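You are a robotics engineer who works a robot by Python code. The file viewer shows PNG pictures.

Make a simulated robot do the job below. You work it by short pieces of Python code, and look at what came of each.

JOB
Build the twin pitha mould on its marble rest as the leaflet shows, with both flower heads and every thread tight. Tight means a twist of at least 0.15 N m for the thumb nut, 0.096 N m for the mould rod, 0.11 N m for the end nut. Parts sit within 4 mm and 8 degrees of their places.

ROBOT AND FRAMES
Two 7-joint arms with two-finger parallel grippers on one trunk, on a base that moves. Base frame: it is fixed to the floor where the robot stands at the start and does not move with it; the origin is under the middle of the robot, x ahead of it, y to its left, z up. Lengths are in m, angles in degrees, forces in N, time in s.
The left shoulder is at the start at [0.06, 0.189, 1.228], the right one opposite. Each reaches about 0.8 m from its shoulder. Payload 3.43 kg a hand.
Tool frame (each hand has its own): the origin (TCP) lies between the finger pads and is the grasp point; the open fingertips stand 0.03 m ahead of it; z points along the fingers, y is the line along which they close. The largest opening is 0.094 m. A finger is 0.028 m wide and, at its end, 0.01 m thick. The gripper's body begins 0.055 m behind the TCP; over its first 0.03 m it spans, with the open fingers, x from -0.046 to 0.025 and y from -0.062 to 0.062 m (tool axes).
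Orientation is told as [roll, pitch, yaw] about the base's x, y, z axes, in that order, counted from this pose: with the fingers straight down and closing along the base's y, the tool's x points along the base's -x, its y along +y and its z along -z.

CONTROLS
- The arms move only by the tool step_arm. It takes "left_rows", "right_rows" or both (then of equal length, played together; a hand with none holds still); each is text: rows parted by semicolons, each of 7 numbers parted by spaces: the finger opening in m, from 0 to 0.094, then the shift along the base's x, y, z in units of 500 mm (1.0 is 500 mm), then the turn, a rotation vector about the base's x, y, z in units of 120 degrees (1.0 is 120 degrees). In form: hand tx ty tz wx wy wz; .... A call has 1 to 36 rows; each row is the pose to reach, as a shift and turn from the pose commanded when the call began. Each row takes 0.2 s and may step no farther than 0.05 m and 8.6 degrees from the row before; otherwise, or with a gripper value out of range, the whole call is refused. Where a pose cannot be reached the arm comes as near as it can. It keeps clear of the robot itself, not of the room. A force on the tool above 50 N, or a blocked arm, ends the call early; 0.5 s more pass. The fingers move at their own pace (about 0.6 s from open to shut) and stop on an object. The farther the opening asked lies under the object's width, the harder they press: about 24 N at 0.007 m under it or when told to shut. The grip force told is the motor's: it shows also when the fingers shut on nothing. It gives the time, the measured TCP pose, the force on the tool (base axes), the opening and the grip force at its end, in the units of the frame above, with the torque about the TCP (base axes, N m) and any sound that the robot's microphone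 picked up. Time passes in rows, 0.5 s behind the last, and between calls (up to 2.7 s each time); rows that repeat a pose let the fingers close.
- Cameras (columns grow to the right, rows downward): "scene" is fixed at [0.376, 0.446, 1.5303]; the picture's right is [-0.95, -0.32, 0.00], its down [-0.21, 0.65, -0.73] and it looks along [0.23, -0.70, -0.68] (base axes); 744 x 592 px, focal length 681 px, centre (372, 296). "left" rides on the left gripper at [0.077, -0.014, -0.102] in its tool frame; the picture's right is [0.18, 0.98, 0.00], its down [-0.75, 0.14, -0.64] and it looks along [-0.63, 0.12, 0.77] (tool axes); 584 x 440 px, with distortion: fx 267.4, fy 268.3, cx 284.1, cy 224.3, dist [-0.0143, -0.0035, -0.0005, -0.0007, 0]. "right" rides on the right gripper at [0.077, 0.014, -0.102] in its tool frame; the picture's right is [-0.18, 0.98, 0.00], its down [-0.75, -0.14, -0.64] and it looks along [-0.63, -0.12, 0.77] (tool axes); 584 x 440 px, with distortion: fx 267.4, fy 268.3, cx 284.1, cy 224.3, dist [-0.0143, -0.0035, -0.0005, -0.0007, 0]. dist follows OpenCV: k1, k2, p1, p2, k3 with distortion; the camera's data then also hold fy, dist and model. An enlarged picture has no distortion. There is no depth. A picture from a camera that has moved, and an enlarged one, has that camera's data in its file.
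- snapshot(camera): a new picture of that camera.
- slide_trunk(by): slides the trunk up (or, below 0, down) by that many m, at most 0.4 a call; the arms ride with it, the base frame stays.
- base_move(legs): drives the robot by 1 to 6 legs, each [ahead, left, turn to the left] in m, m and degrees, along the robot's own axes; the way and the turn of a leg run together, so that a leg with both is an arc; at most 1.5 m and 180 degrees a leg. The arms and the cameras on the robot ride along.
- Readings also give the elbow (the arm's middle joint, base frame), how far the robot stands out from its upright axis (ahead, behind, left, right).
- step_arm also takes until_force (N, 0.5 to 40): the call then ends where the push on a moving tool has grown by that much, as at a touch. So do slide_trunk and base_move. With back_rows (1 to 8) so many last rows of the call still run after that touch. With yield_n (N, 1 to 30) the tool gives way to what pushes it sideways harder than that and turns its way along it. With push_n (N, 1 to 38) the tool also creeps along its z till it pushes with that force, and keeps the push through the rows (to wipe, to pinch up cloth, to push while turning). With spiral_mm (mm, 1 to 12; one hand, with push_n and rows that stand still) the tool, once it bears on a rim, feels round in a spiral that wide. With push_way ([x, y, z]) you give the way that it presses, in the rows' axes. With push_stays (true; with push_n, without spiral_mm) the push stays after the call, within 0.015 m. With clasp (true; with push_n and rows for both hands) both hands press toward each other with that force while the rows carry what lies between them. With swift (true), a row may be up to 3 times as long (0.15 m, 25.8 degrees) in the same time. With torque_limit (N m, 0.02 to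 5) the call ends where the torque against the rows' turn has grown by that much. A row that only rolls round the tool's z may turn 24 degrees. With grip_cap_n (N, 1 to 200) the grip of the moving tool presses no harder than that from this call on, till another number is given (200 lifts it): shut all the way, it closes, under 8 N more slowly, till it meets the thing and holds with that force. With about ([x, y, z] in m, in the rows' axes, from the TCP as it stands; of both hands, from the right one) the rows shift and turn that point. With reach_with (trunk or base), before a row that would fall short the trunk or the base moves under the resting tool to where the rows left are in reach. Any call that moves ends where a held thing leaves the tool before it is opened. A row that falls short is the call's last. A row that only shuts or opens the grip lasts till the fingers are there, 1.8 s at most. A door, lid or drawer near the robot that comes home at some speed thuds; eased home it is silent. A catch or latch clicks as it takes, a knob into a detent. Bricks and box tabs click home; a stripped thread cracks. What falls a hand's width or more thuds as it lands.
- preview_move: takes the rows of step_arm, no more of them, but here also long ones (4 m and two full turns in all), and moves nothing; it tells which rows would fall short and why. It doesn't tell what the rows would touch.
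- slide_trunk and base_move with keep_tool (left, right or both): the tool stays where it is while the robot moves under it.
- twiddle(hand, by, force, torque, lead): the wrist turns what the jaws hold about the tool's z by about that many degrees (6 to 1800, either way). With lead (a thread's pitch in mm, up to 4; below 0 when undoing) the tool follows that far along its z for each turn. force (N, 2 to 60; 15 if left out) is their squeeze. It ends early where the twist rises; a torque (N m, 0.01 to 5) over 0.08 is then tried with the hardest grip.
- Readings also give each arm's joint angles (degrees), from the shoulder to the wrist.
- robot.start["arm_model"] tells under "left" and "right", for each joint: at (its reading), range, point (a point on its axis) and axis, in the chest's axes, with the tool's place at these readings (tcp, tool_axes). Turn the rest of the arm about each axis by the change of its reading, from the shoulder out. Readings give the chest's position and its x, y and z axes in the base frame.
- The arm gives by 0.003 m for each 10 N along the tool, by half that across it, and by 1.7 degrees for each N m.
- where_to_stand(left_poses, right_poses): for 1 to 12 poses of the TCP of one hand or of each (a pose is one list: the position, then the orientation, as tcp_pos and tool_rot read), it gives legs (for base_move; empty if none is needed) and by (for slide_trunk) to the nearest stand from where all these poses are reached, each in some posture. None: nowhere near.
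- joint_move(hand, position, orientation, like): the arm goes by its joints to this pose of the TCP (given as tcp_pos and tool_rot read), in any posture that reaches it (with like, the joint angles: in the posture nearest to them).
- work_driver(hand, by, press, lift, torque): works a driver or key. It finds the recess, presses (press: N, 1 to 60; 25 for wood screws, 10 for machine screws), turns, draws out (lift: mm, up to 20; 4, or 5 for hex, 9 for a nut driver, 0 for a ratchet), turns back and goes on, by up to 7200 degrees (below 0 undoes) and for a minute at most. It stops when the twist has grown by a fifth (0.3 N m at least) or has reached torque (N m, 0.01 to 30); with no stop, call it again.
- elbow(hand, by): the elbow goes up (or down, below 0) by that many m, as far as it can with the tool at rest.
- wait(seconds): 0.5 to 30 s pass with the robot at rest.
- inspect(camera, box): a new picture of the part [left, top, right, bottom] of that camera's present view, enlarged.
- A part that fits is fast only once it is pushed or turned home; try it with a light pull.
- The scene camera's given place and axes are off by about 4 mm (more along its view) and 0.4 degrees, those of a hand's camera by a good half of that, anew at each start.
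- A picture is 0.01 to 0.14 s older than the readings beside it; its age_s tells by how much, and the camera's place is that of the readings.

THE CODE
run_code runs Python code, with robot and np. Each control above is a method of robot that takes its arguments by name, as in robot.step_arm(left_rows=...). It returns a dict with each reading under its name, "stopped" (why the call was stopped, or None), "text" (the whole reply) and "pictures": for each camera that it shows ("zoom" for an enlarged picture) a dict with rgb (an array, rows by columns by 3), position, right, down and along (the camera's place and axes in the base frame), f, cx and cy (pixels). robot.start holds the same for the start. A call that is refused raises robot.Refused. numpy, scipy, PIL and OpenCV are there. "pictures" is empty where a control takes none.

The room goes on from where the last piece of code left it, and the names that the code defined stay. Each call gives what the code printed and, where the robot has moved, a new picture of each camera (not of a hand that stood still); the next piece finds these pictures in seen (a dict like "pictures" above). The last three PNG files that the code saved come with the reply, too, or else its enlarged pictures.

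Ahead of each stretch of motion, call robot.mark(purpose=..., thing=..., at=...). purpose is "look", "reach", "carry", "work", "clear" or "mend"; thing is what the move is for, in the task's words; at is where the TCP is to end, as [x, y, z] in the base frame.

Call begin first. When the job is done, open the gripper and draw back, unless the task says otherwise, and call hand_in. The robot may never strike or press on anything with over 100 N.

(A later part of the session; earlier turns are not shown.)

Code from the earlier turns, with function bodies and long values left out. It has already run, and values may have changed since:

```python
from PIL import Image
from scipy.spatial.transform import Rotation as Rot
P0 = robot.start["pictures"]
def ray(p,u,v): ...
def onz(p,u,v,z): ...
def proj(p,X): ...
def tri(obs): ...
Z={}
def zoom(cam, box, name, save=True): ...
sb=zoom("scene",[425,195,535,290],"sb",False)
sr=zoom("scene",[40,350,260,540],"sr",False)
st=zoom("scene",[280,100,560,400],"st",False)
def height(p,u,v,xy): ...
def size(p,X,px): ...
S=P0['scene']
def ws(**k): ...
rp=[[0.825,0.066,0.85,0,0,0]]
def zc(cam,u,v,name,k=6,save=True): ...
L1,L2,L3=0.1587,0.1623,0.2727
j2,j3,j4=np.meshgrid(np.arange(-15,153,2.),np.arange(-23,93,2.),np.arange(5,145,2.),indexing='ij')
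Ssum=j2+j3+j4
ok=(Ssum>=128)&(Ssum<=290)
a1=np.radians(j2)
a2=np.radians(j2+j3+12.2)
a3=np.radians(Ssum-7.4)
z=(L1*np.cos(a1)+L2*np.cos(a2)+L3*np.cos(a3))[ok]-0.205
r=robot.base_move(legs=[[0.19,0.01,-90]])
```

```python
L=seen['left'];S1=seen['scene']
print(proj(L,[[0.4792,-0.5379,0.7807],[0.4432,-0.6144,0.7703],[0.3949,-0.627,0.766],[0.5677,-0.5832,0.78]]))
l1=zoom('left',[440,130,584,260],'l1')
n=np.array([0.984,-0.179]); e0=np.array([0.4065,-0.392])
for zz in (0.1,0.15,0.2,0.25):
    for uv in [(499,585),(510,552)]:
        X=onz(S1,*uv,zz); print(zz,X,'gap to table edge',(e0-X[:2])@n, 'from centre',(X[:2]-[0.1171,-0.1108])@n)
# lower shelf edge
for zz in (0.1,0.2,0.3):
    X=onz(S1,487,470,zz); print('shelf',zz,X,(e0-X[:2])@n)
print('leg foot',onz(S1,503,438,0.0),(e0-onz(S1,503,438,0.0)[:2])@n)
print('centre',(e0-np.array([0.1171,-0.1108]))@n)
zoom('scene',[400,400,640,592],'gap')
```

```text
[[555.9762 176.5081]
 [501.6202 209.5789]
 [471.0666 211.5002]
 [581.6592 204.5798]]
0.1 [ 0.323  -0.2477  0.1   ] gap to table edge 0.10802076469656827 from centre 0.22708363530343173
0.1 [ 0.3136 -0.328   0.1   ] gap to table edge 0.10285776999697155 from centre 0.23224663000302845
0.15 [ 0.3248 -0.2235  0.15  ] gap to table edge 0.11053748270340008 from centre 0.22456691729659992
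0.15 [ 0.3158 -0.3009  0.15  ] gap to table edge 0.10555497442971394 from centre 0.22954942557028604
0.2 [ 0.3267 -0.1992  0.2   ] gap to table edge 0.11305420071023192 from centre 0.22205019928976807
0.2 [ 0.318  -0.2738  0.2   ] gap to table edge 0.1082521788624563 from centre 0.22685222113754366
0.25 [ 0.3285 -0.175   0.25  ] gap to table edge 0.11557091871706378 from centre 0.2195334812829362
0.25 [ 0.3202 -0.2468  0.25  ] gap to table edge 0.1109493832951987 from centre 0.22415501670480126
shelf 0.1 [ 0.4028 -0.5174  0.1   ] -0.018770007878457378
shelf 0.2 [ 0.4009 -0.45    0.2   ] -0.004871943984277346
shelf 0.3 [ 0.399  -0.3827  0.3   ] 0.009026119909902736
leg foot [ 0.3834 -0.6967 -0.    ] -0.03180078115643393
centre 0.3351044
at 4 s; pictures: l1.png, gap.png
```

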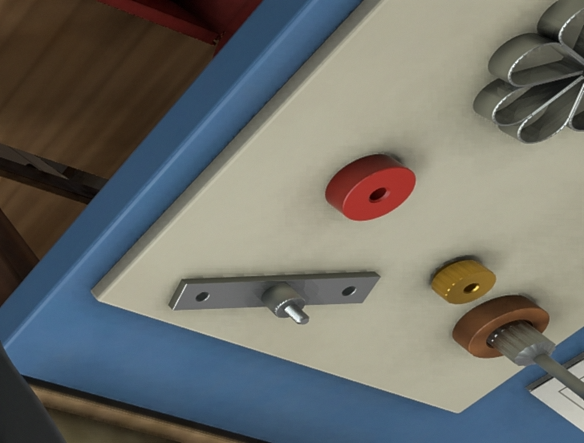

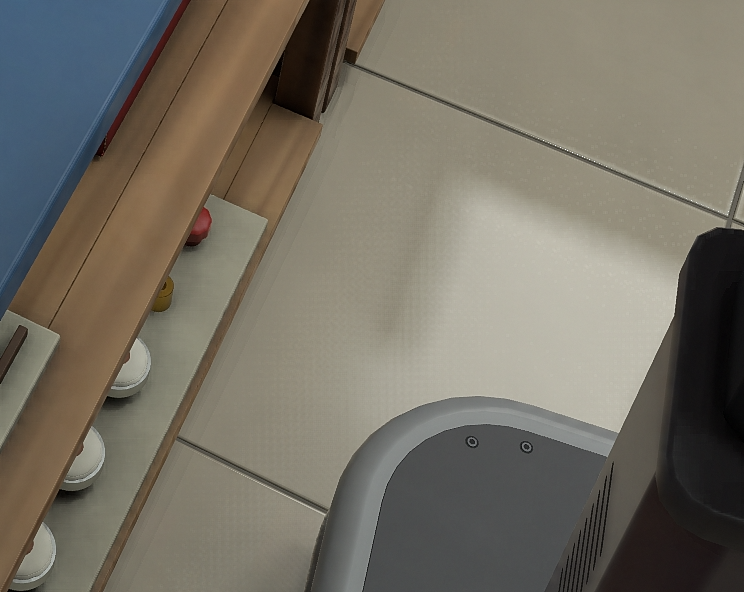

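```python
from scipy.optimize import least_squares
pts=[((378,195),onz(sb,437,252,0.7807)),((202,297),onz(sb,602,154,0.771)),((349,291),onz(sb,347,134,0.771)),((471,288),onz(sb,175,109,0.782)),((99,301),onz(st,615,241,0.767)),((458,413),onz(Z['s_nut'],373,107,0.767))]
def T2(q,X):  # true -> odom
    c,s=np.cos(q[2]),np.sin(q[2]);X=np.array(X,float)
    return np.array([c*X[0]-s*X[1]+q[0],s*X[0]+c*X[1]+q[1],X[2]])
f=lambda q:np.concatenate([proj(l1,T2(q,X))-uv for uv,X in pts])
s=least_squares(f,[0,0,0]);q=s.x;print(q,np.degrees(q[2]),s.fun)
c,s_=np.cos(-q[2]),np.sin(-q[2]);d=np.array([0.1171,-0.1108])-q[:2]
ctrue=np.array([c*d[0]-s_*d[1],s_*d[0]+c*d[1]]);print('true centre',ctrue,'heading',-94.5-np.degrees(q[2]),'dist to edge',(e0-ctrue)@n)
```

```text
[ 0.0011 -0.     -0.0423] -2.425545597341645 [ 2.421   0.118  -1.9672 -0.132  -4.0197  1.194   2.2612 -0.4193  1.1689  0.7096 -0.2431 -1.4245]
true centre [ 0.1205 -0.1057] heading -92.07445440265836 dist to edge 0.3326249919402606
at 4 s; pictures: none, as the robot has not moved
```

```python
r=robot.base_move(legs=[[-0.008,0.07,0]])
print(r['text'])
last=r
```

```text
t: 5.9
left_tcp_pos: [0.1078, -0.4523, 1.0399]
left_tool_rot: [0.2, 0.1, -94.8]
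left_force: [-0.3, 0.2, 0.7]
left_ft_torque: [0.0, -0.02, -0.01]
left_gripper_width: 0.0941
left_grasp_force: 0.1
left_joint angles: [-39.8, 30.4, 9.3, 110.7, 0.0, 29.8, 39.8]
left_elbow: [0.2223, -0.3337, 1.4691]
right_tcp_pos: [-0.2357, -0.3872, 1.0086]
right_tool_rot: [0.3, 0.1, -94.7]
right_force: [-0.7, 0.2, -0.4]
right_ft_torque: [-0.04, -0.04, -0.02]
right_gripper_width: 0.0939
right_grasp_force: 0.1
right_joint angles: [39.8, 22.4, 24.7, 112.6, 0.0, 20.5, -39.8]
right_elbow: [-0.1451, -0.2965, 1.4581]
trunk travel left (down, up): [-0.8, 0.19]
robot x, y, heading: [0.1882, -0.1102, -94.7]
stands out: [0.402, 0.251, 0.279, 0.462]
chest position: [0.1858, -0.111, 1.2269]
chest axes: [[-0.0821, -0.9966, -0.0013], [0.9966, -0.0821, 0.0017], [-0.0018, -0.0011, 1.0]]
at 6 s; pictures: scene, right, left
```

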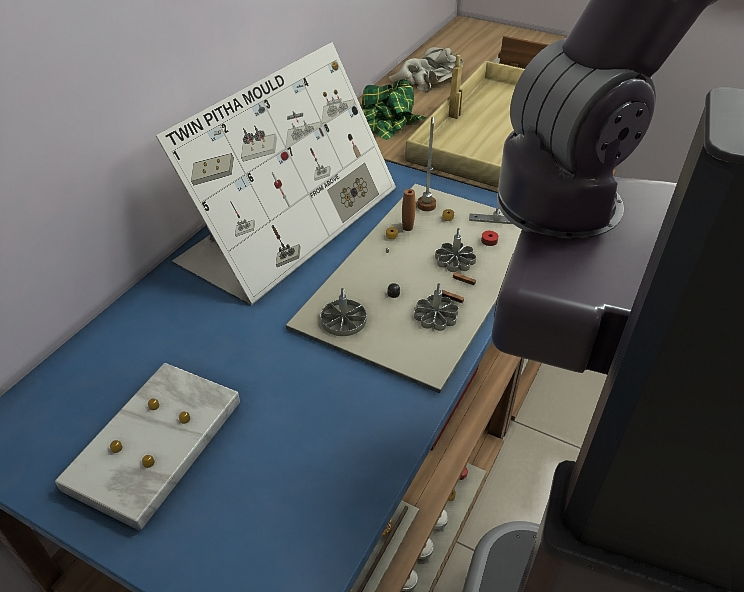

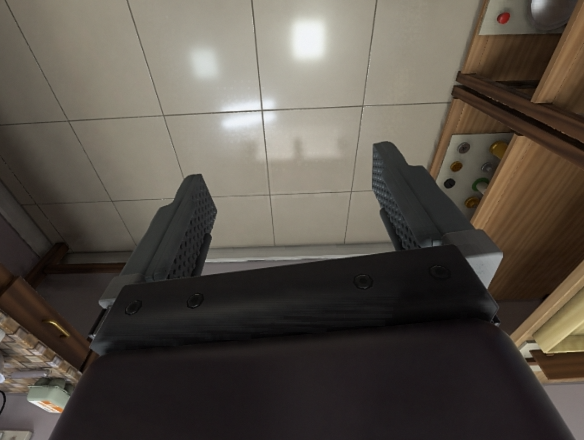

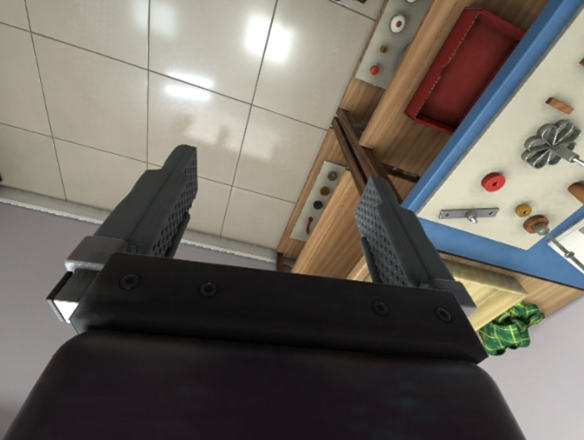

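```python
def Rtool(rpy):
    return Rot.from_euler('xyz',rpy,degrees=True).as_matrix()@np.diag([-1.,1,-1])
def stamp(p):
    p['tcp']=np.array(last['left_tcp_pos']);p['R']=Rtool(last['left_tool_rot']);return p
l2=stamp(zoom('left',[430,160,560,258],'l2'))
l3=stamp(zoom('left',[486,100,584,174],'l3'))
l4=stamp(zoom('left',[486,200,584,274],'l4'))
R=l2['R'];print(R.T@(l2['position']-l2['tcp']),R.T@l2['right'],R.T@l2['down'],R.T@l2['along'])
R0=Rtool(robot.start['left_tool_rot']);p=P0['left'];print(R0.T@(p['position']-robot.start['left_tcp_pos']),R0.T@p['right'],R0.T@p['down'],R0.T@p['along'])
print(last['left_tcp_pos'],last['left_tool_rot'])
```

```text
[ 0.0778 -0.0136 -0.1021] [0.1862 0.9825 0.0006] [-0.7542  0.1433 -0.6408] [-0.6297  0.1188  0.7677]
[ 0.0767 -0.0126 -0.1009] [0.1844 0.9828 0.0044] [-0.7537  0.1443 -0.6412] [-0.6308  0.1149  0.7673]
[0.1078, -0.4523, 1.0399] [0.2, 0.1, -94.8]
at 6 s; pictures: l2.png, l3.png, l4.png
```

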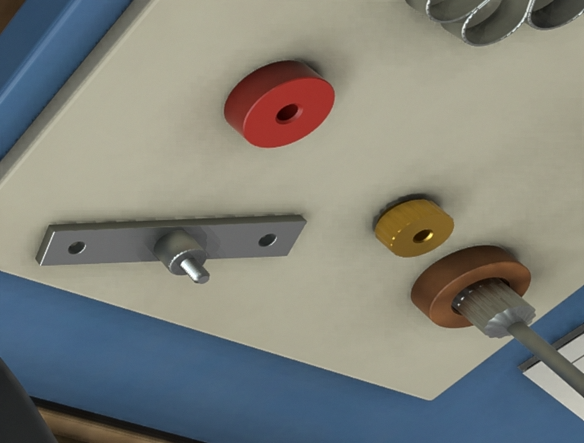

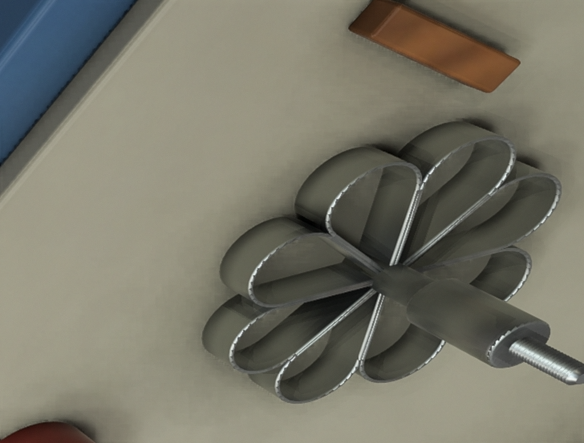

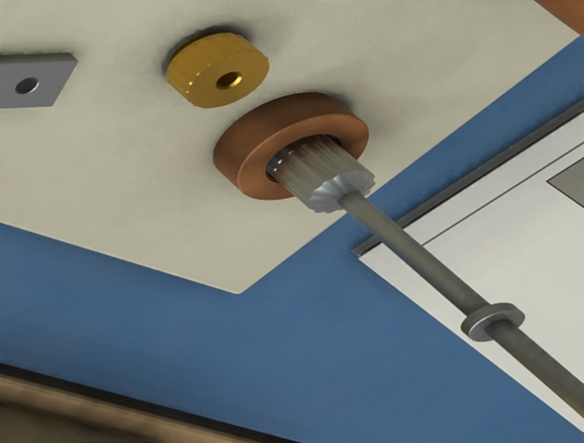

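```python
from scipy.interpolate import PchipInterpolator
import copy
# nominal mount (tool <- cam)
_r=np.array([0.1836,0.983,0.]);_a=np.array([-0.6309,0.1173,0.7669]);_a/=np.linalg.norm(_a);_r-=_a*(_r@_a);_r/=np.linalg.norm(_r)
RM=np.stack([_r,np.cross(_a,_r),_a],1); PM=np.array([0.077,-0.0141,-0.102])
def Rcam(p):
    M=np.stack([p['right'],p['down'],p['along']],1);u,_,vt=np.linalg.svd(M);return u@vt
def toolpose(p):
    R=Rcam(p)@RM.T; return np.array(p['position'])-R@PM,R
def rpy(R): return Rot.from_matrix(R@np.diag([-1.,1,-1])).as_euler('xyz',degrees=True)
def now():
    return toolpose(robot.snapshot(camera='left')['pictures']['left'])
print(toolpose(l2)[0],rpy(toolpose(l2)[1]))
pts=[((288,113),onz(sb,437,252,0.7807)),((77,247),onz(sb,602,154,0.771)),((267,240),onz(sb,347,134,0.771)),((424,236),onz(sb,175,109,0.782)),((431,400),onz(Z['s_nut'],373,107,0.767))]
f=lambda q:np.concatenate([proj(l2,T2(q,X))-uv for uv,X in pts])
s=least_squares(f,[0,0,0]);q=s.x;print(q,np.degrees(q[2]),s.fun)
W0=dict(fA=[0.5236,-0.3236,0.835],fB=[0.5268,-0.47,0.834],yoke=[0.4806,-0.6075,0.771],nutA=[0.6505,-0.495,0.783],nutB=[0.5677,-0.5832,0.782],rod=[0.6165,-0.6106,0.953],red=[0.4792,-0.5379,0.7807],handle=[0.6313,-0.5318,0.8466],end=[0.6032,-0.3512,0.785],restL=[0.8248,0.0658,0.7956],restR=[0.8156,-0.0086,0.7956])
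W={k:T2(q,v) for k,v in W0.items()}
for k,v in W.items(): print(k,v)
def rows_for(wps,n=None,speed=0.035,rate=7.0,g0=None,hold=0):
    """wps: list of (pos, yaw or rpy, opening); smooth path from the present pose"""
    p0,R0=now(); e0_=rpy(R0)
    g0=last['left_gripper_width'] if g0 is None else g0
    K=[np.r_[p0,e0_,min(max(g0,0),0.094)]]
    for p,o,g in wps:
        o=np.array([0,0,o],float) if np.isscalar(o) else np.array(o,float)
        K.append(np.r_[p,o,g])
    K=np.array(K)
    K[0,5]+=360*np.round((YAW[0]-K[0,5])/360)
    seg=np.maximum(np.linalg.norm(np.diff(K[:,:3],axis=0),axis=1)/speed,np.linalg.norm(np.diff(K[:,3:6],axis=0),axis=1)/rate)+1e-3
    s=np.r_[0,np.cumsum(seg)];F=PchipInterpolator(s,K)
    m=n or max(2,int(np.ceil(s[-1]))+1)
    while True:
        t=np.arange(1,m+1)/m; a=min(0.35,2.5/m)
        u=np.where(t<a,t*t/(2*a*(1-a)),np.where(t>1-a,1-(1-t)**2/(2*a*(1-a)),(t-a/2)/(1-a)))
        Q=F(u*s[-1]); A=np.vstack([K[0],Q])
        if (np.linalg.norm(np.diff(A[:,:3],axis=0),axis=1).max()<0.047 and np.linalg.norm(np.diff(A[:,3:6],axis=0),axis=1).max()<8.3) or m>=36: break
        m+=1
    out=[];prev=np.zeros(3)
    for k in Q:
        rv=Rot.from_matrix(Rtool(k[3:6])@R0.T).as_rotvec()
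        an=np.linalg.norm(rv)
        if an>1e-6:
            c=[rv,rv*(an-2*np.pi)/an,rv*(an+2*np.pi)/an];rv=min(c,key=lambda x:np.linalg.norm(x-prev))
        prev=rv
        out.append(np.r_[min(max(k[6],0),0.094),(k[:3]-p0)/0.5,np.degrees(rv)/120])
    out+= [out[-1]]*hold
    return "; ".join(" ".join("%.5f"%x for x in r) for r in out),K[-1,5]
YAW=[-94.8]
def report(r):
    global last
    last=r; p,R=now()
    e=rpy(R); YAW[0]=e[2]+360*np.round((YAW[0]-e[2])/360)
    print('t',r['t'],'stopped',r['stopped'],'| tcp',p,'rpy',np.round(e,2),'| read',r['left_tcp_pos'],'F',r['left_force'],'T',r['left_ft_torque'],'w',r['left_gripper_width'],'gf',r['left_grasp_force'],'J',r['left_joint angles'],'chest',r['chest position'])
    extra=[l for l in r['text'].split('\n') if not l.startswith(('t:','left_','right_','trunk travel','robot x','stands out','chest'))]
    if extra: print(extra)
def move(wps,preview=False,n=None,speed=0.035,rate=7.0,g0=None,hold=0,**kw):
    rows,y=rows_for(wps,n,speed,rate,g0,hold)
    if preview:
        print(len(rows.split(';')),'rows:',robot.preview_move(left_rows=rows)['text']);return
    r=robot.step_arm(left_rows=rows,**kw);YAW[0]=y;report(r);return r
fa=W['fA']
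move([([0.30,-0.47,1.02],-50,0.07),([fa[0]-0.03,fa[1]-0.04,0.95],-5,0.05),([fa[0],fa[1],0.90],5,0.04)],preview=True)
Image.fromarray(Z['s_fA']['rgb']).save('s_fA.png');Image.fromarray(Z['s_fB']['rgb']).save('s_fB.png')
```

```text
[ 0.1086 -0.4514  1.0399] [  0.1767   0.1663 -94.63  ]
[ 0.0014  0.0022 -0.0422] -2.4203476446066134 [ 3.0761  0.4249 -1.8973  1.103  -3.1584  1.5448  2.0347 -1.1631 -0.5672 -1.8507]
fA [ 0.5109 -0.3432  0.835 ]
fB [ 0.5079 -0.4896  0.834 ]
yoke [ 0.456 -0.625  0.771]
nutA [ 0.6305 -0.5198  0.783 ]
nutB [ 0.544  -0.6044  0.782 ]
rod [ 0.5916 -0.6339  0.953 ]
red [ 0.4575 -0.5554  0.7807]
handle [ 0.6097 -0.5558  0.8466]
end [ 0.5893 -0.3741  0.785 ]
restL [0.8283 0.0331 0.7956]
restR [ 0.816  -0.0408  0.7956]
16 rows: every row is in reach
at 6 s; pictures: scene, s_fA.png, s_fB.png
```

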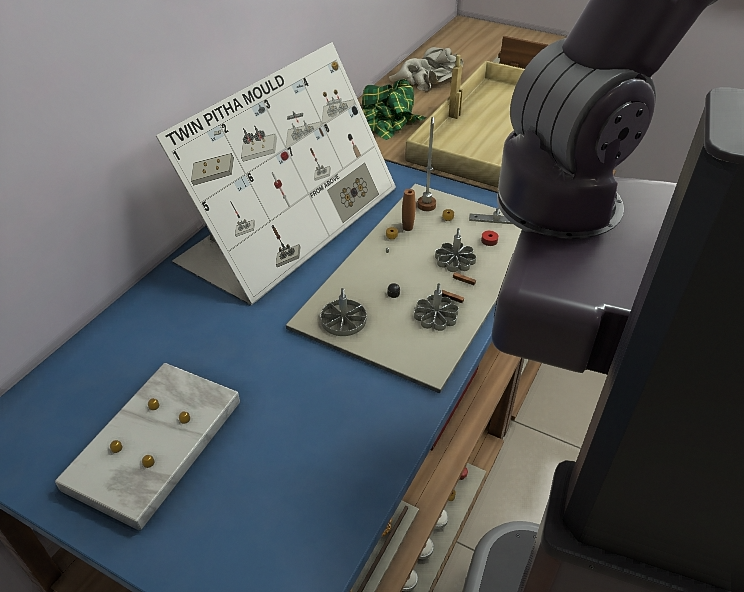

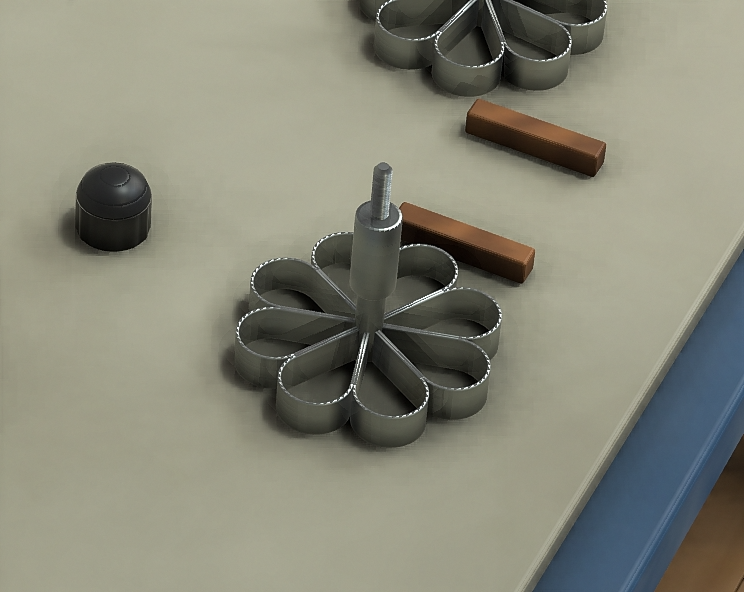

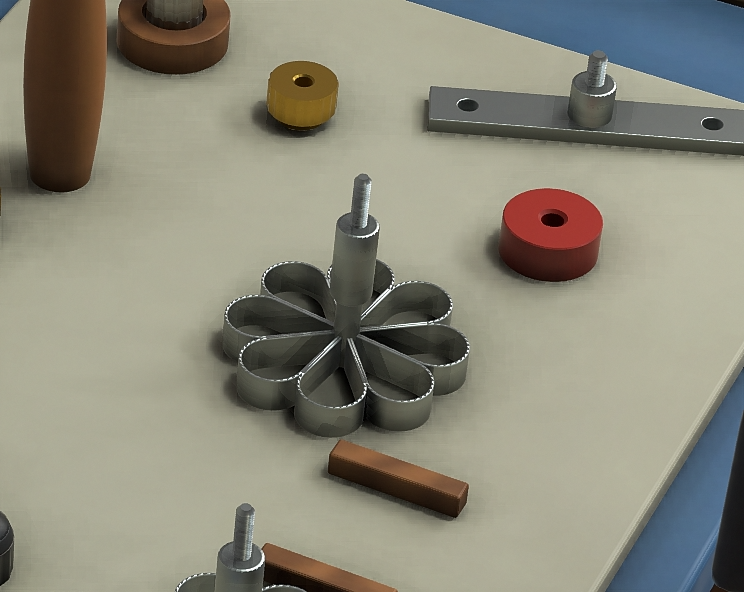

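```python
def petal(p,c,js,z=0.781):
    C=onz(p,*c,z);a=[np.degrees(np.arctan2(*(onz(p,*j,z)-C)[[1,0]])) for j in js]
    m=np.degrees(np.angle(np.mean(np.exp(1j*np.radians(np.array(a)*8)))))/8
    return C,np.round(np.array(a)%45,1),m
A_=petal(Z['s_fA'],(369,327),[(353,387),(292,357),(427,381),(480,341),(457,288),(313,265)]);print(A_)
B_=petal(Z['s_fB'],(348,331),[(300,375),(363,389),(422,367),(437,323),(267,293),(252,338)]);print(B_)
yawA=(A_[2]+22.5+np.degrees(q[2])+15)%45-15; yawB=(B_[2]+22.5+np.degrees(q[2])+15)%45-15
print(yawA,yawB)
robot.mark(purpose="reach", thing="flower head", at=[float(fa[0]),float(fa[1]),0.825])
move([([0.30,-0.47,1.02],-50,0.07),([fa[0]-0.03,fa[1]-0.04,0.945],yawA-10,0.05),([fa[0],fa[1],0.885],yawA,0.04)])
```

```text
(array([ 0.5234, -0.3206,  0.781 ]), array([4.1, 1.7, 7.5, 8. , 4.8, 2.6]), np.float64(4.777090448797148))
(array([ 0.5264, -0.4675,  0.781 ]), array([25.3, 22.6, 23.9, 26.4, 25. , 24.9]), np.float64(-20.306926080455668))
24.85674280419053 -0.22727372506228072
t 11.1 stopped None | tcp [ 0.5131 -0.3433  0.8888] rpy [ 0.25 -0.02 25.01] | read [0.5132, -0.3428, 0.8899] F [0.0, 0.1, 0.0] T [0.02, 0.03, 0.01] w 0.0398 gf 0.1 J [46.9, 32.9, 42.3, 119.7, 0.1, -14.9, 72.6] chest [0.1872, -0.1106, 1.2236]
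["left joints allow a turn about the tool's z of: [240.0, -100.0]"]
at 11 s; pictures: scene, left
```

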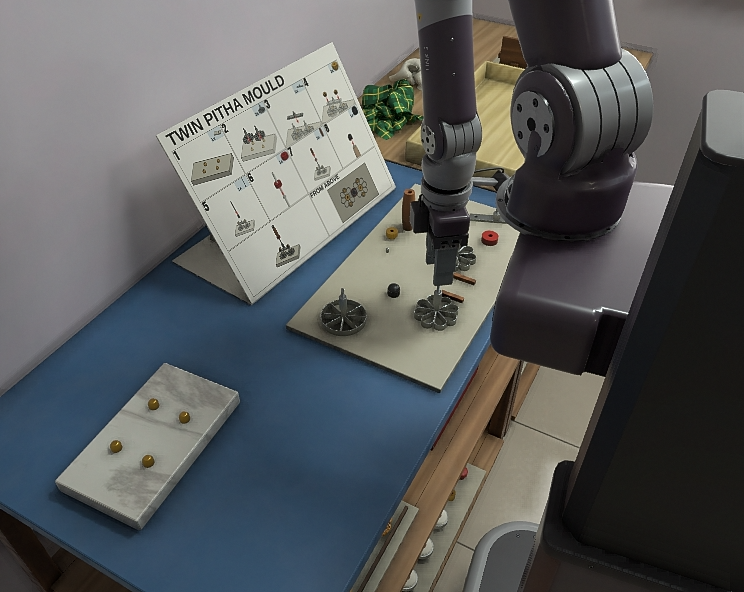

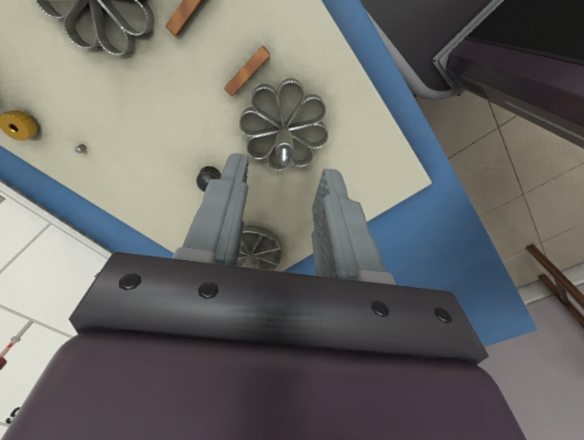

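```python
a1=zc('left',284,160,'a1',3.6)
a2=zc('left',60,110,'a2',3.6)
a3=zc('scene',440,285,'a3',6)
a4=zc('left',284,128,'a4',4.5,False)
a5=zc('left',410,180,'a5',4,False)
```

```text
at 11 s; pictures: a1.png, a2.png, a3.png
```

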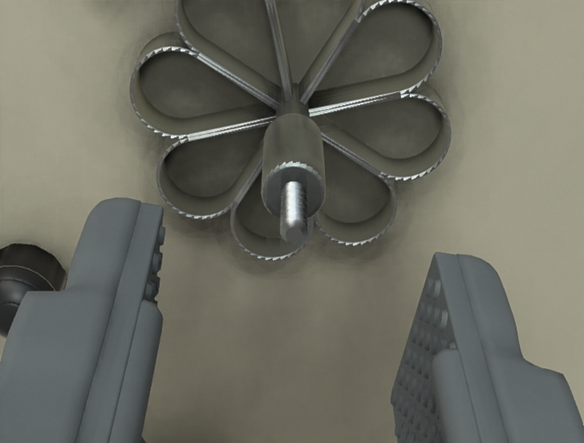

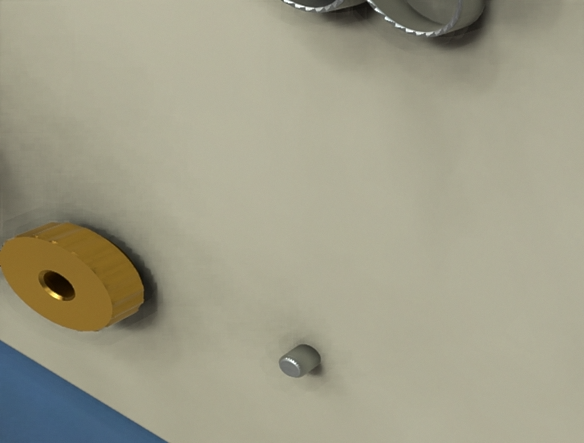

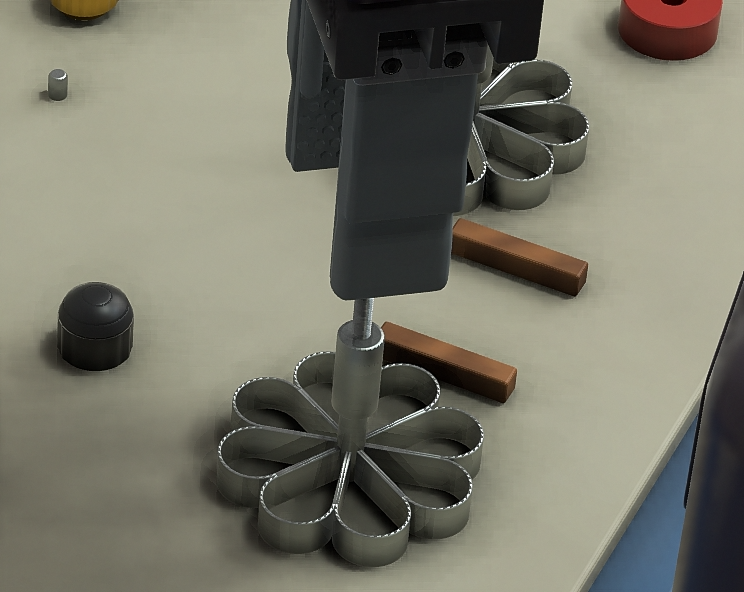

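```python
def isscene(p): return np.linalg.norm(np.array(p['position'])-[0.376,0.446,1.5303])<1e-3
CAL=np.r_[np.zeros(6),q[0],q[1],0,0,0,q[2]]
def fix(p,c=None):
    c=CAL if c is None else c
    o={k:v for k,v in p.items() if k!='rgb'}
    if isscene(p):
        Rq=Rot.from_rotvec([0,0,c[11]]).as_matrix();Rs=Rq@Rot.from_rotvec([c[9],c[10],0]).as_matrix()
        o['position']=Rq@np.array(p['position'])+c[6:9];M=Rs@Rcam(p)
    else:
        t,R=toolpose(p);o['position']=t+R@(PM+c[:3]);M=R@Rot.from_rotvec(c[3:6]).as_matrix()@RM
    o['right'],o['down'],o['along']=M[:,0],M[:,1],M[:,2];return o
def tproj(p,Xt,c=None):
    t,R=toolpose(p);return proj(fix(p,c),t+np.atleast_2d(Xt)@R.T)
print(tproj(a1,[[0.014,-0.0199,0.03],[0.014,0.0199,0.03],[-0.014,0.0199,0.03],[0,0,0.03],[0,0,0]]))
OBS=[]  # (name, pic, u, v)
sF,sB,sN=Z['s_fA'],Z['s_fB'],Z['s_nut']
OBS+=[('red',sB,553,217),('red',l2,288,113),('yh1',sB,713,124),('yh1',l2,77,247),('yh2',sB,467,105),('yh2',l2,267,240),('yh2',l4,27,86),
('nutB',sB,303,80),('nutB',sN,573,278),('nutB',l2,424,236),('nutB',l4,229,81),('ytip',sB,598,54),('ytip',l2,202,277),('c1',sN,373,107),('c1',l2,431,400),('c1',l4,241,294),
('nutA',sN,234,387),('nutA',a2,57,285),('peg',sN,207,493),('peg',a2,291,365),('fAtip',sF,383,167),('fAtip',a1,292,233),('fAsh',sF,380,216),('fAsh',a1,293,191),
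('fAj1',sF,353,387),('fBtip',sB,362,178),('fBsh',sB,358,225),('fBsh',l3,520,343),('rodcol',sN,456,15),('rodcol',l4,494,324)]
OBS=[o for o in OBS if o[0] not in ('fAj1','fBtip')]
TOBS=[(a1,-1,0.0398,163,207),(a1,1,0.0398,437,253)]
def BA(verbose=True):
    global CAL,PT,FC
    names=sorted({o[0] for o in OBS})
    X0=[tri([(fix(p),u,v) for n_,p,u,v in OBS if n_==nm])[0] for nm in names]
    def res(x):
        c=x[:12];fc=x[12:15];X=x[15:].reshape(-1,3);r=[];cache={}
        for nm,p,u,v in OBS:
            if id(p) not in cache: cache[id(p)]=fix(p,c)
            pf=cache[id(p)];P=X[names.index(nm)];dist=np.linalg.norm(P-pf['position'])
            sig=np.hypot(1.5,p['f']*0.0002/dist)
            r+=list((proj(pf,P)-[u,v])/sig)
        for p,sg,w,u,v in TOBS: r+=list((tproj(p,[fc[0],sg*(w/2+fc[1]),fc[2]],c)-[u,v])/2.)
        r+=list(c[:3]/0.002)+list(c[3:6]/np.radians(0.25))+[c[8]/0.004,c[9]/0.007,c[10]/0.007]+list((fc-[0.0135,0,0.029])/[0.0007,0.0005,0.001])
        return np.array(r)
    s=least_squares(res,np.r_[CAL,0.0135,0,0.029,np.ravel(X0)],x_scale=0.001)
    CAL=s.x[:12];FC=s.x[12:15];PT=dict(zip(names,s.x[15:].reshape(-1,3)))
    C=np.linalg.inv(s.jac.T@s.jac);sd=np.sqrt(np.diag(C))
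    print('cam dp mm',CAL[:3]*1e3,'+-',sd[:3]*1e3,'dr deg',np.degrees(CAL[3:6]),'scene',CAL[6:9],np.degrees(CAL[9:]),'fc',FC,'rms',np.sqrt(np.mean(s.fun**2)))
    if verbose:
        for i,nm in enumerate(names): print(nm,PT[nm],sd[15+3*i:18+3*i]*1e3)
    big=[(OBS[i][0],OBS[i][2:],np.round(s.fun[2*i:2*i+2],1)) for i in range(len(OBS)) if np.abs(s.fun[2*i:2*i+2]).max()>2]
    print('big',big)
BA()
print(toolpose(a1)[0])
print(tproj(a3,[[0.014,0.03,0.03],[-0.014,0.03,0.03],[-0.014,-0.02,0.03]]))
```

```text
[[174.2383 192.1536]
 [437.1472 237.6494]
 [391.0773 385.5891]
 [290.6512 296.002 ]
 [290.3368 411.8771]]
cam dp mm [0.3756 0.6625 1.4275] +- [1.0998 0.5448 1.6214] dr deg [-0.003   0.0852  0.026 ] scene [ 0.0022  0.0161 -0.    ] [-0.2021 -0.1403 -2.5646] fc [0.0134 0.0005 0.0286] rms 0.28369204882816057
c1 [ 0.6332 -0.7022  0.7647] [5.8477 4.9643 5.1091]
fAsh [ 0.5137 -0.341   0.8141] [1.3834 0.9378 3.0037]
fAtip [ 0.514  -0.3411  0.8311] [1.3767 0.954  2.8744]
fBsh [ 0.5107 -0.4894  0.8138] [2.6623 2.345  3.5513]
nutA [ 0.6345 -0.5195  0.7793] [4.3746 2.9023 4.8455]
nutB [ 0.5465 -0.6043  0.7785] [4.004  3.4804 4.356 ]
peg [ 0.6312 -0.4758  0.7721] [3.7981 1.7959 4.4027]
red [ 0.4604 -0.5577  0.7766] [2.9599 2.9212 4.1088]
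rodcol [ 0.5941 -0.6327  0.849 ] [4.4512 3.6037 3.7924]
yh1 [ 0.4199 -0.6295  0.7691] [3.3449 3.8877 4.6597]
yh2 [ 0.496  -0.6187  0.7689] [3.7711 3.6473 4.5261]
ytip [ 0.458  -0.6243  0.7914] [3.4744 3.6503 4.3202]
big []
[ 0.5131 -0.3433  0.8888]
[[1307.5284 -401.7724]
 [1032.408   226.3592]
 [-231.7002   71.7253]]
at 11 s; pictures: none, as the robot has not moved
```

```python
g=[0.5139,-0.3410,0.820]
move([([g[0],g[1],0.85],yawA,0.032),(g,yawA,0.028)],speed=0.018)
def grip(w,n=1,**kw):
    r=robot.step_arm(left_rows="; ".join(["%.4f 0 0 0 0 0 0"%w]*n),**kw);report(r);return r
b0=zc('left',284,180,'b0',3)
```

```text
t 12.6 stopped None | tcp [ 0.5115 -0.3394  0.817 ] rpy [-0.41  0.03 24.6 ] | read [0.5113, -0.3398, 0.8156] F [-0.4, 0.7, -0.4] T [0.03, -0.01, 0.01] w 0.0278 gf 0.1 J [47.5, 47.2, 46.7, 107.2, -0.8, -21.6, 72.3] chest [0.1872, -0.1107, 1.2236]
["left joints allow a turn about the tool's z of: [240.0, -100.0]"]
at 13 s; pictures: scene, left, b0.png
```

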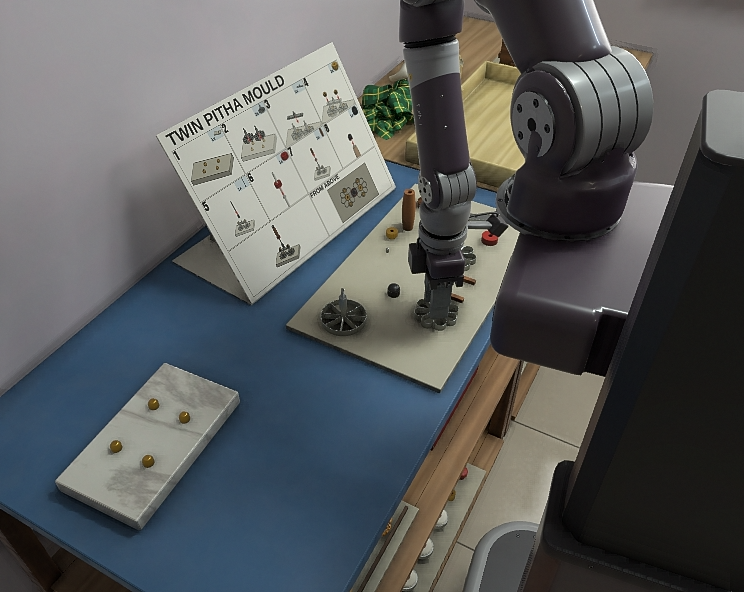

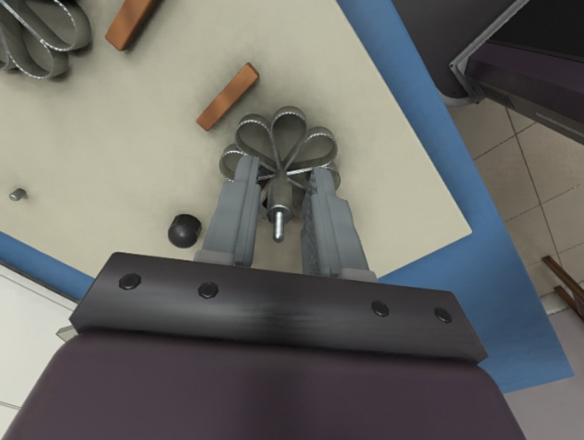

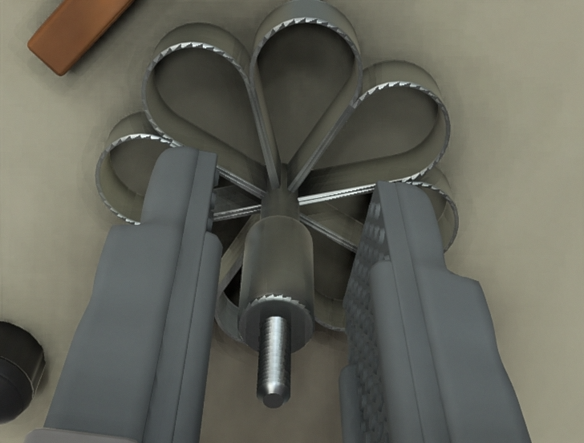

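```python
b1=zc('left',60,150,'b1',3.6,False)
OBS+=[('fAtip',b0,273,400),('fAsh',b0,276,325)]
TOBS+=[(b0,-1,0.0278,217,154),(b0,1,0.0278,376,182)]
BA(False);print(PT['fAtip'],PT['fAsh'])
CMD=list(now())
def rows_for(wps,n=None,speed=0.035,rate=7.0,g0=None,hold=0,rel=False):
    p0,R0=now() if rel else CMD; e0_=rpy(R0)
    g0=G[0] if g0 is None else g0
    K=[np.r_[p0,e0_,min(max(g0,0),0.094)]]
    for p,o,g in wps:
        o=np.array([0,0,o],float) if np.isscalar(o) else np.array(o,float)
        K.append(np.r_[p,o,g])
    K=np.array(K)
    K[0,5]+=360*np.round((YAW[0]-K[0,5])/360)
    seg=np.maximum(np.linalg.norm(np.diff(K[:,:3],axis=0),axis=1)/speed,np.linalg.norm(np.diff(K[:,3:6],axis=0),axis=1)/rate)+1e-3
    s=np.r_[0,np.cumsum(seg)];F=PchipInterpolator(s,K)
    m=n or min(36,max(2,int(np.ceil(s[-1]))+1))
    while True:
        t=np.arange(1,m+1)/m; a=min(0.35,2.5/m)
        u=np.where(t<a,t*t/(2*a*(1-a)),np.where(t>1-a,1-(1-t)**2/(2*a*(1-a)),(t-a/2)/(1-a)))
        Q=F(u*s[-1]); A=np.vstack([K[0],Q])
        if (np.linalg.norm(np.diff(A[:,:3],axis=0),axis=1).max()<0.047 and np.linalg.norm(np.diff(A[:,3:6],axis=0),axis=1).max()<8.3) or m>=36: break
        m+=1
    out=[];prev=np.zeros(3)
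    for k in Q:
        rv=Rot.from_matrix(Rtool(k[3:6])@R0.T).as_rotvec()
        an=np.linalg.norm(rv)
        if an>1e-6:
            c=[rv,rv*(an-2*np.pi)/an,rv*(an+2*np.pi)/an];rv=min(c,key=lambda x:np.linalg.norm(x-prev))
        prev=rv
        out.append(np.r_[min(max(k[6],0),0.094),(k[:3]-p0)/0.5,np.degrees(rv)/120])
    out+= [out[-1]]*hold
    return out,K[-1,5]
def txt(out): return "; ".join(" ".join("%.5f"%x for x in r) for r in out)
G=[0.028]
def play(out,**kw):
    r=robot.step_arm(left_rows=txt(out),**kw); G[0]=out[-1][0]
    if r['stopped'] or any(k in kw for k in ('push_n','yield_n')):
        CMD[:]=now()
    else:
        CMD[0]=CMD[0]+np.array(out[-1][1:4])*0.5; CMD[1]=Rot.from_rotvec(np.radians(np.array(out[-1][4:7])*120)).as_matrix()@CMD[1]
    YAW[0]+=out[-1][6]*120 if not r['stopped'] else 0
    report(r); p,R=now()
    print('   meas-cmd mm',np.round((p-CMD[0])*1e3,1),np.round(Rot.from_matrix(R@CMD[1].T).as_rotvec(degrees=True),2))
    return r
def move(wps,preview=False,n=None,speed=0.035,rate=7.0,g0=None,hold=0,rel=False,then=None,**kw):
    out,y=rows_for(wps,n,speed,rate,g0,hold,rel)
    if then is not None: out=out+[np.r_[then,out[-1][1:]]]
    if preview:
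        print(len(out),'rows:',robot.preview_move(left_rows=txt(out))['text']);return
    return play(out,**kw)
def grip(w,n=1,**kw): return play([np.r_[w,np.zeros(6)]]*n,**kw)
g=np.r_[(PT['fAtip'][:2]+PT['fAsh'][:2])/2,0.818]
move([(g,yawA,0.024)],n=2,then=0.0)
b2=zc('left',284,180,'b2',3)
```

```text
cam dp mm [0.2799 0.2106 1.1449] +- [1.0882 0.4845 1.6087] dr deg [-0.1674  0.2464 -0.1044] scene [ 0.0076  0.0124 -0.0014] [-0.1798  0.1812 -2.9898] fc [0.0136 0.0005 0.0288] rms 0.5386552740485879
big [('fAtip', (292, 233), array([2.1, 0.6]))]
[ 0.512  -0.3415  0.8347] [ 0.5116 -0.3414  0.8177]
t 13.7 stopped None | tcp [ 0.5137 -0.3413  0.8188] rpy [ 0.12 -0.04 25.03] | read [0.5135, -0.3412, 0.8182] F [-0.1, -0.2, 0.7] T [0.0, 0.04, 0.0] w 0.0119 gf 23.8 J [47.1, 46.8, 46.1, 107.4, 0.1, -20.3, 72.5] chest [0.1873, -0.1108, 1.2236]
["left joints allow a turn about the tool's z of: [240.0, -100.0]"]
   meas-cmd mm [1.9 0.1 0.8] [0.12 0.01 0.17]
at 14 s; pictures: scene, left, b2.png
```

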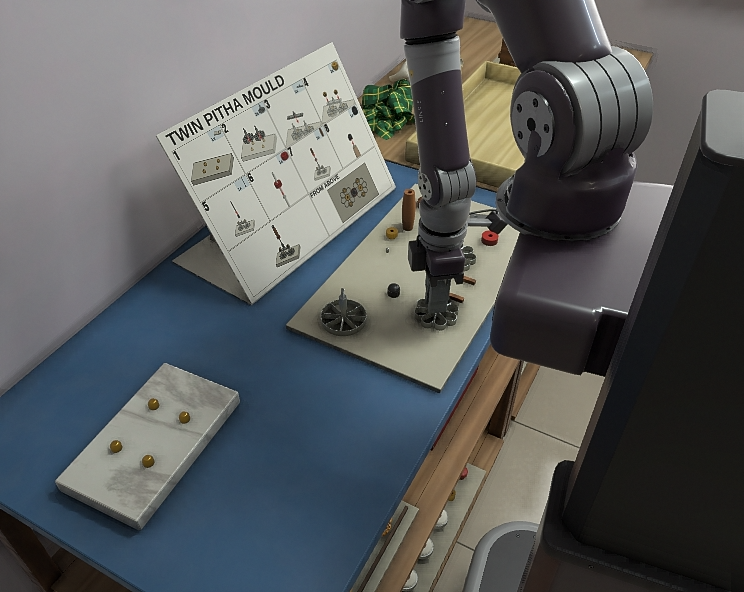

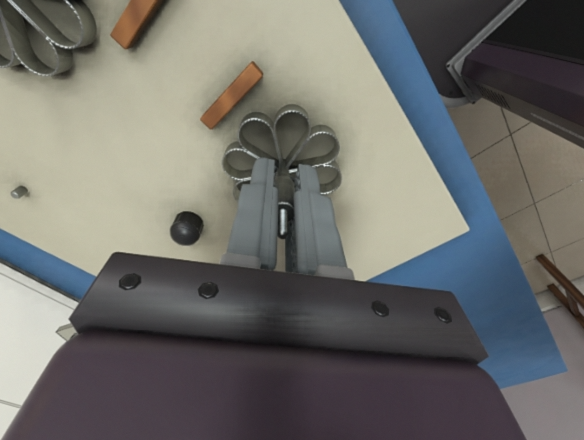

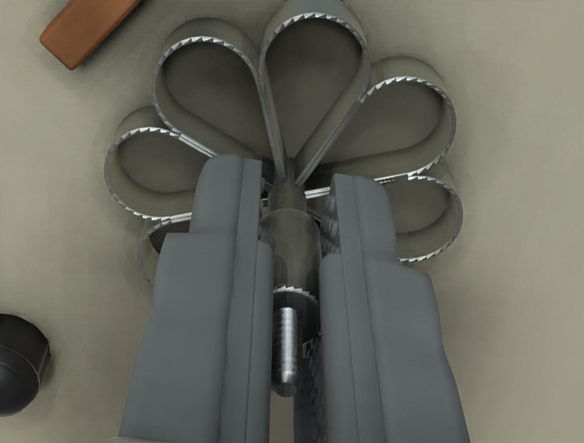

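```python
sR=Z['s_rest']
PINS=dict(pRF=(389,107),pRN=(574,185),pLF=(163,358),pLN=(356,446))
pp={k:onz(fix(sR),*uv,0.7945) for k,uv in PINS.items()};print(pp)
cL=(pp['pLF']+pp['pLN'])/2;cR=(pp['pRF']+pp['pRN'])/2
ang=np.degrees(np.arctan2(*(pp['pLF']-pp['pLN']+pp['pRF']-pp['pRN'])[[1,0]]));print(cL,cR,ang,np.linalg.norm(cL-cR))
robot.mark(purpose="carry", thing="flower head", at=[float(cL[0]),float(cL[1]),0.836])
p=CMD[0]
wp=[([p[0]+0.002,p[1]+0.002,0.865],yawA,0),([0.57,-0.27,0.915],yawA+2,0),([cL[0]-0.04,cL[1]-0.05,0.915],ang+44,0),([cL[0],cL[1],0.875],ang+45,0)]
move(wp,preview=True)
move(wp,hold=2)
c1=zc('left',284,150,'c1',2.6)
c2=zc('scene',140,425,'c2',5)
```

```text
{'pRF': array([ 0.846 , -0.0461,  0.7945]), 'pRN': array([ 0.7954, -0.0373,  0.7945]), 'pLF': array([0.8592, 0.0284, 0.7945]), 'pLN': array([0.8081, 0.0373, 0.7945])}
[0.8336 0.0329 0.7945] [ 0.8207 -0.0417  0.7945] -9.811634189190972 0.07565456314803384
18 rows: every row is in reach
t 18.4 stopped None | tcp [0.8344 0.0325 0.877 ] rpy [ 0.19 -0.21 34.99] | read [0.8322, 0.0323, 0.8782] F [-0.7, -0.3, 0.0] T [0.03, 0.02, 0.0] w 0.0119 gf 24.2 J [119.8, 70.1, 10.3, 60.3, -0.3, 39.0, 10.1] chest [0.1886, -0.1099, 1.2233]
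["left joints allow a turn about the tool's z of: [180.0, -160.0]"]
   meas-cmd mm [ 0.8 -0.4  2. ] [ 0.28 -0.06 -0.2 ]
at 18 s; pictures: scene, left, c1.png, c2.png
```

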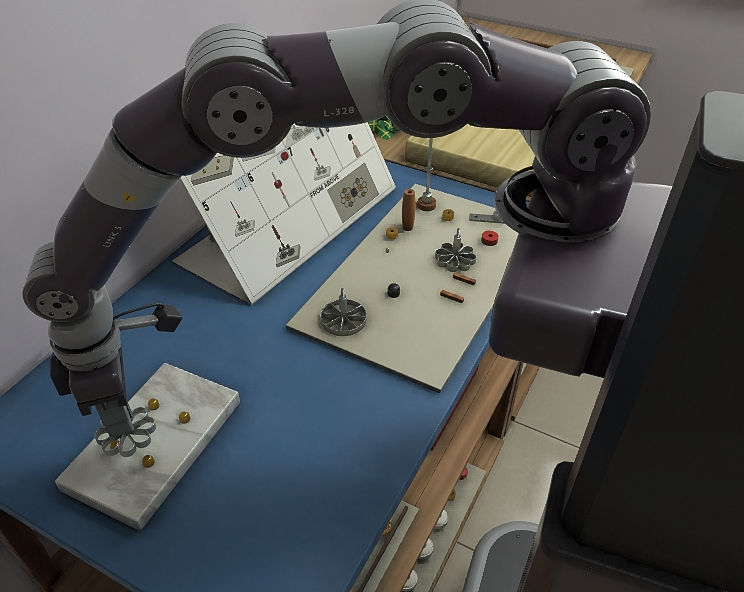

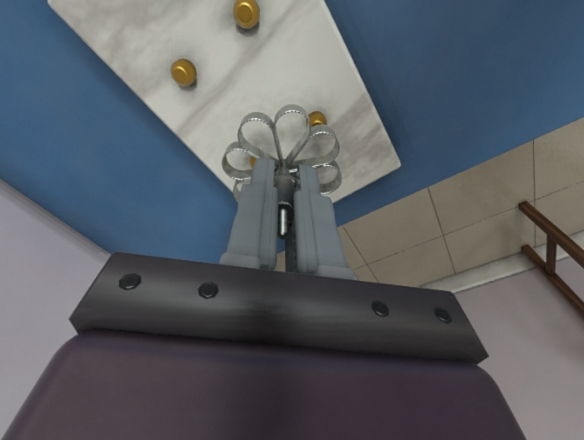

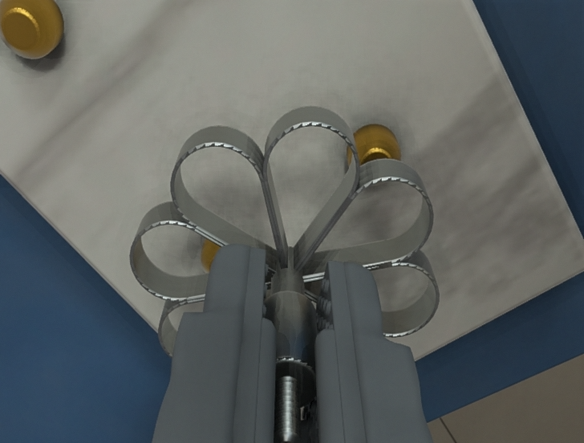

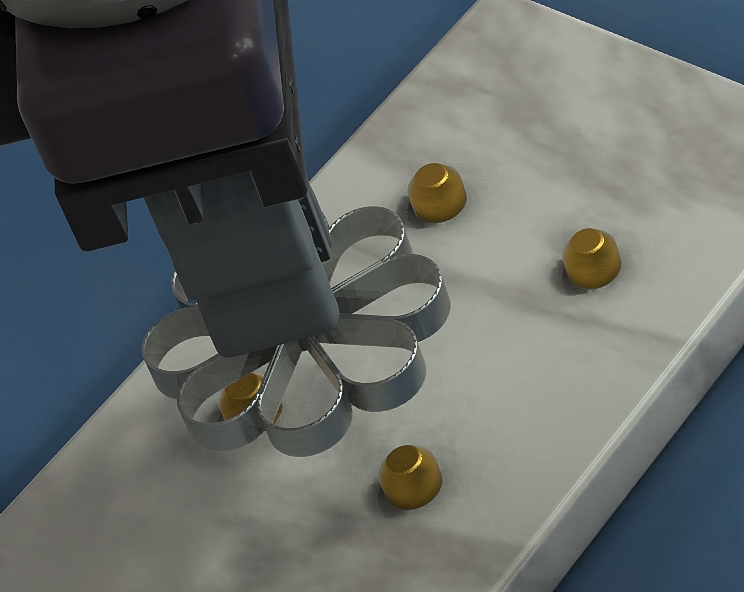

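```python
c3=zc('left',215,50,'c3',4)
c4=zc('left',345,140,'c4',4)
c5=zc('left',288,150,'c5',4.5)
```

```text
at 18 s; pictures: c3.png, c4.png, c5.png
```

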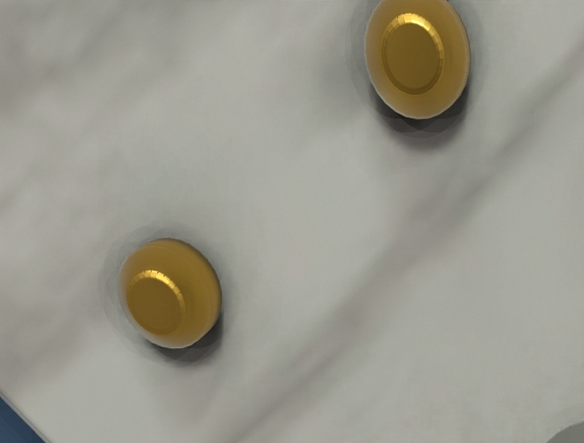

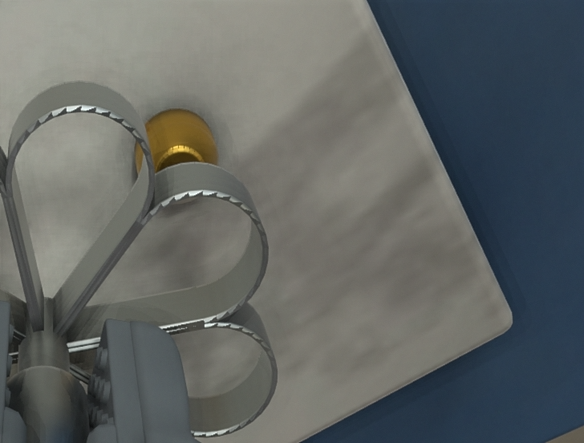

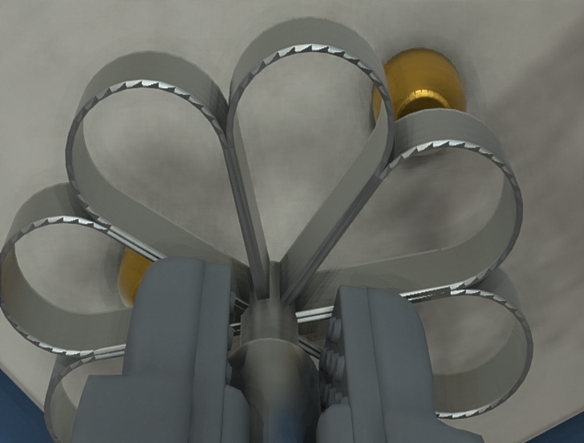

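```python
OBS+=[('pRN',c3,414,54),('pRF',c3,154,303),('pLN',c4,180,168),('pRN',sR,574,185),('pRF',sR,389,107),('pLN',sR,356,446),('cNL',c4,511,327),('cNL',sr,335,533)]
TOBS+=[(c5,-1,0.0119,231,264),(c5,1,0.0119,339,286)]
BA()
def tray_(p,u,v):
    t,R=toolpose(p);o,d=ray(fix(p),u,v);return R.T@(o-t),R.T@d
def fitflower(p,rim,Rc=0.0259):
    def res(x):
        r=[]
        for k,L_ in rim.items():
            a=np.radians(x[3]+45*k);C=x[:2]+Rc*np.array([np.cos(a),np.sin(a)])
            for uv in L_:
                o,d=tray_(p,*uv);P=o+d*(x[2]-o[2])/d[2];r.append(np.linalg.norm(P[:2]-C)-x[4])
        return np.array(r)*1e3
    s=least_squares(res,[0,0,0.042,0,0.0097],x_scale=[1e-3,1e-3,1e-3,1,1e-3]);print('flower in tool',s.x,'rms',s.fun.std());return s.x
fl=fitflower(c5,{0:[(310,47),(232,110),(390,115),(270,62),(355,62)],-1:[(145,83),(69,150),(200,105),(100,97),(80,197)],1:[(435,144),(518,215),(490,163),(505,255),(400,158)],-2:[(60,219),(1,270),(30,334),(75,354)],2:[(530,345),(500,303),(490,405),(460,292)]})
zp=np.mean([PT[k][2] for k in ('pRN','pRF','pLN')])
pp={k:onz(fix(sR),*uv,zp) for k,uv in PINS.items()};print(pp)
print(np.linalg.norm(pp['pLF']-pp['pLN']),np.linalg.norm(pp['pRF']-pp['pRN']),np.linalg.norm(pp['pLN']-pp['pRN']))
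for k,(p,uv) in dict(pRN=(c3,(414,54)),pRF=(c3,(154,303)),pLN=(c4,(180,168))).items(): print(k,onz(fix(p),*uv,zp))
print(toolpose(c5)[0])
```

```text
cam dp mm [0.3003 0.4673 1.3432] +- [0.9985 0.4102 1.4247] dr deg [-0.1114  0.1766 -0.0481] scene [0.0053 0.0148 0.0016] [-0.13    0.0683 -2.8424] fc [0.0135 0.0005 0.0289] rms 0.5964850947322228
c1 [ 0.6285 -0.6975  0.7693] [2.5593 2.9954 3.1944]
cNL [0.7826 0.1167 0.7822] [0.8056 1.2256 2.1456]
fAsh [ 0.5122 -0.341   0.8168] [0.8456 0.5552 1.5055]
fAtip [ 0.5125 -0.3411  0.8339] [0.8405 0.5624 1.4737]
fBsh [ 0.5082 -0.4876  0.817 ] [1.367  1.7675 2.4497]
nutA [ 0.6307 -0.5165  0.7832] [1.7389 1.377  2.2235]
nutB [ 0.5431 -0.6011  0.7825] [1.874  2.3044 2.8395]
pLN [0.8085 0.0404 0.7946] [0.8179 0.9043 2.3472]
pRF [ 0.8476 -0.0427  0.7951] [1.4278 0.6981 3.2382]
pRN [ 0.7962 -0.0342  0.795 ] [0.8768 0.64   2.7523]
peg [ 0.6279 -0.474   0.7756] [1.5155 1.0306 2.0408]
red [ 0.4578 -0.555   0.7805] [1.6035 2.0459 2.8154]
rodcol [ 0.5905 -0.6295  0.8524] [1.9246 2.4066 2.593 ]
yh1 [ 0.4171 -0.6256  0.7735] [1.8322 2.5063 3.2062]
yh2 [ 0.4928 -0.6152  0.7732] [1.9062 2.3617 2.9957]
ytip [ 0.4551 -0.6207  0.7955] [1.8104 2.38   2.9661]
big [('fAtip', (292, 233), array([2.2, 0.9]))]
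flower in tool [0.0002 0.0004 0.0415 0.6844 0.0097] rms 0.18691537989740087
{'pRF': array([ 0.8472, -0.0429,  0.7949]), 'pRN': array([ 0.7963, -0.0342,  0.7949]), 'pLF': array([0.8603, 0.0319, 0.7949]), 'pLN': array([0.8089, 0.0407, 0.7949])}
0.052067328200827004 0.05167209809948763 0.07594013990455963
pRN [ 0.7962 -0.0342  0.7949]
pRF [ 0.8479 -0.0427  0.7949]
pLN [0.8081 0.0401 0.7949]
[0.8344 0.0325 0.877 ]
at 18 s; pictures: none, as the robot has not moved
```

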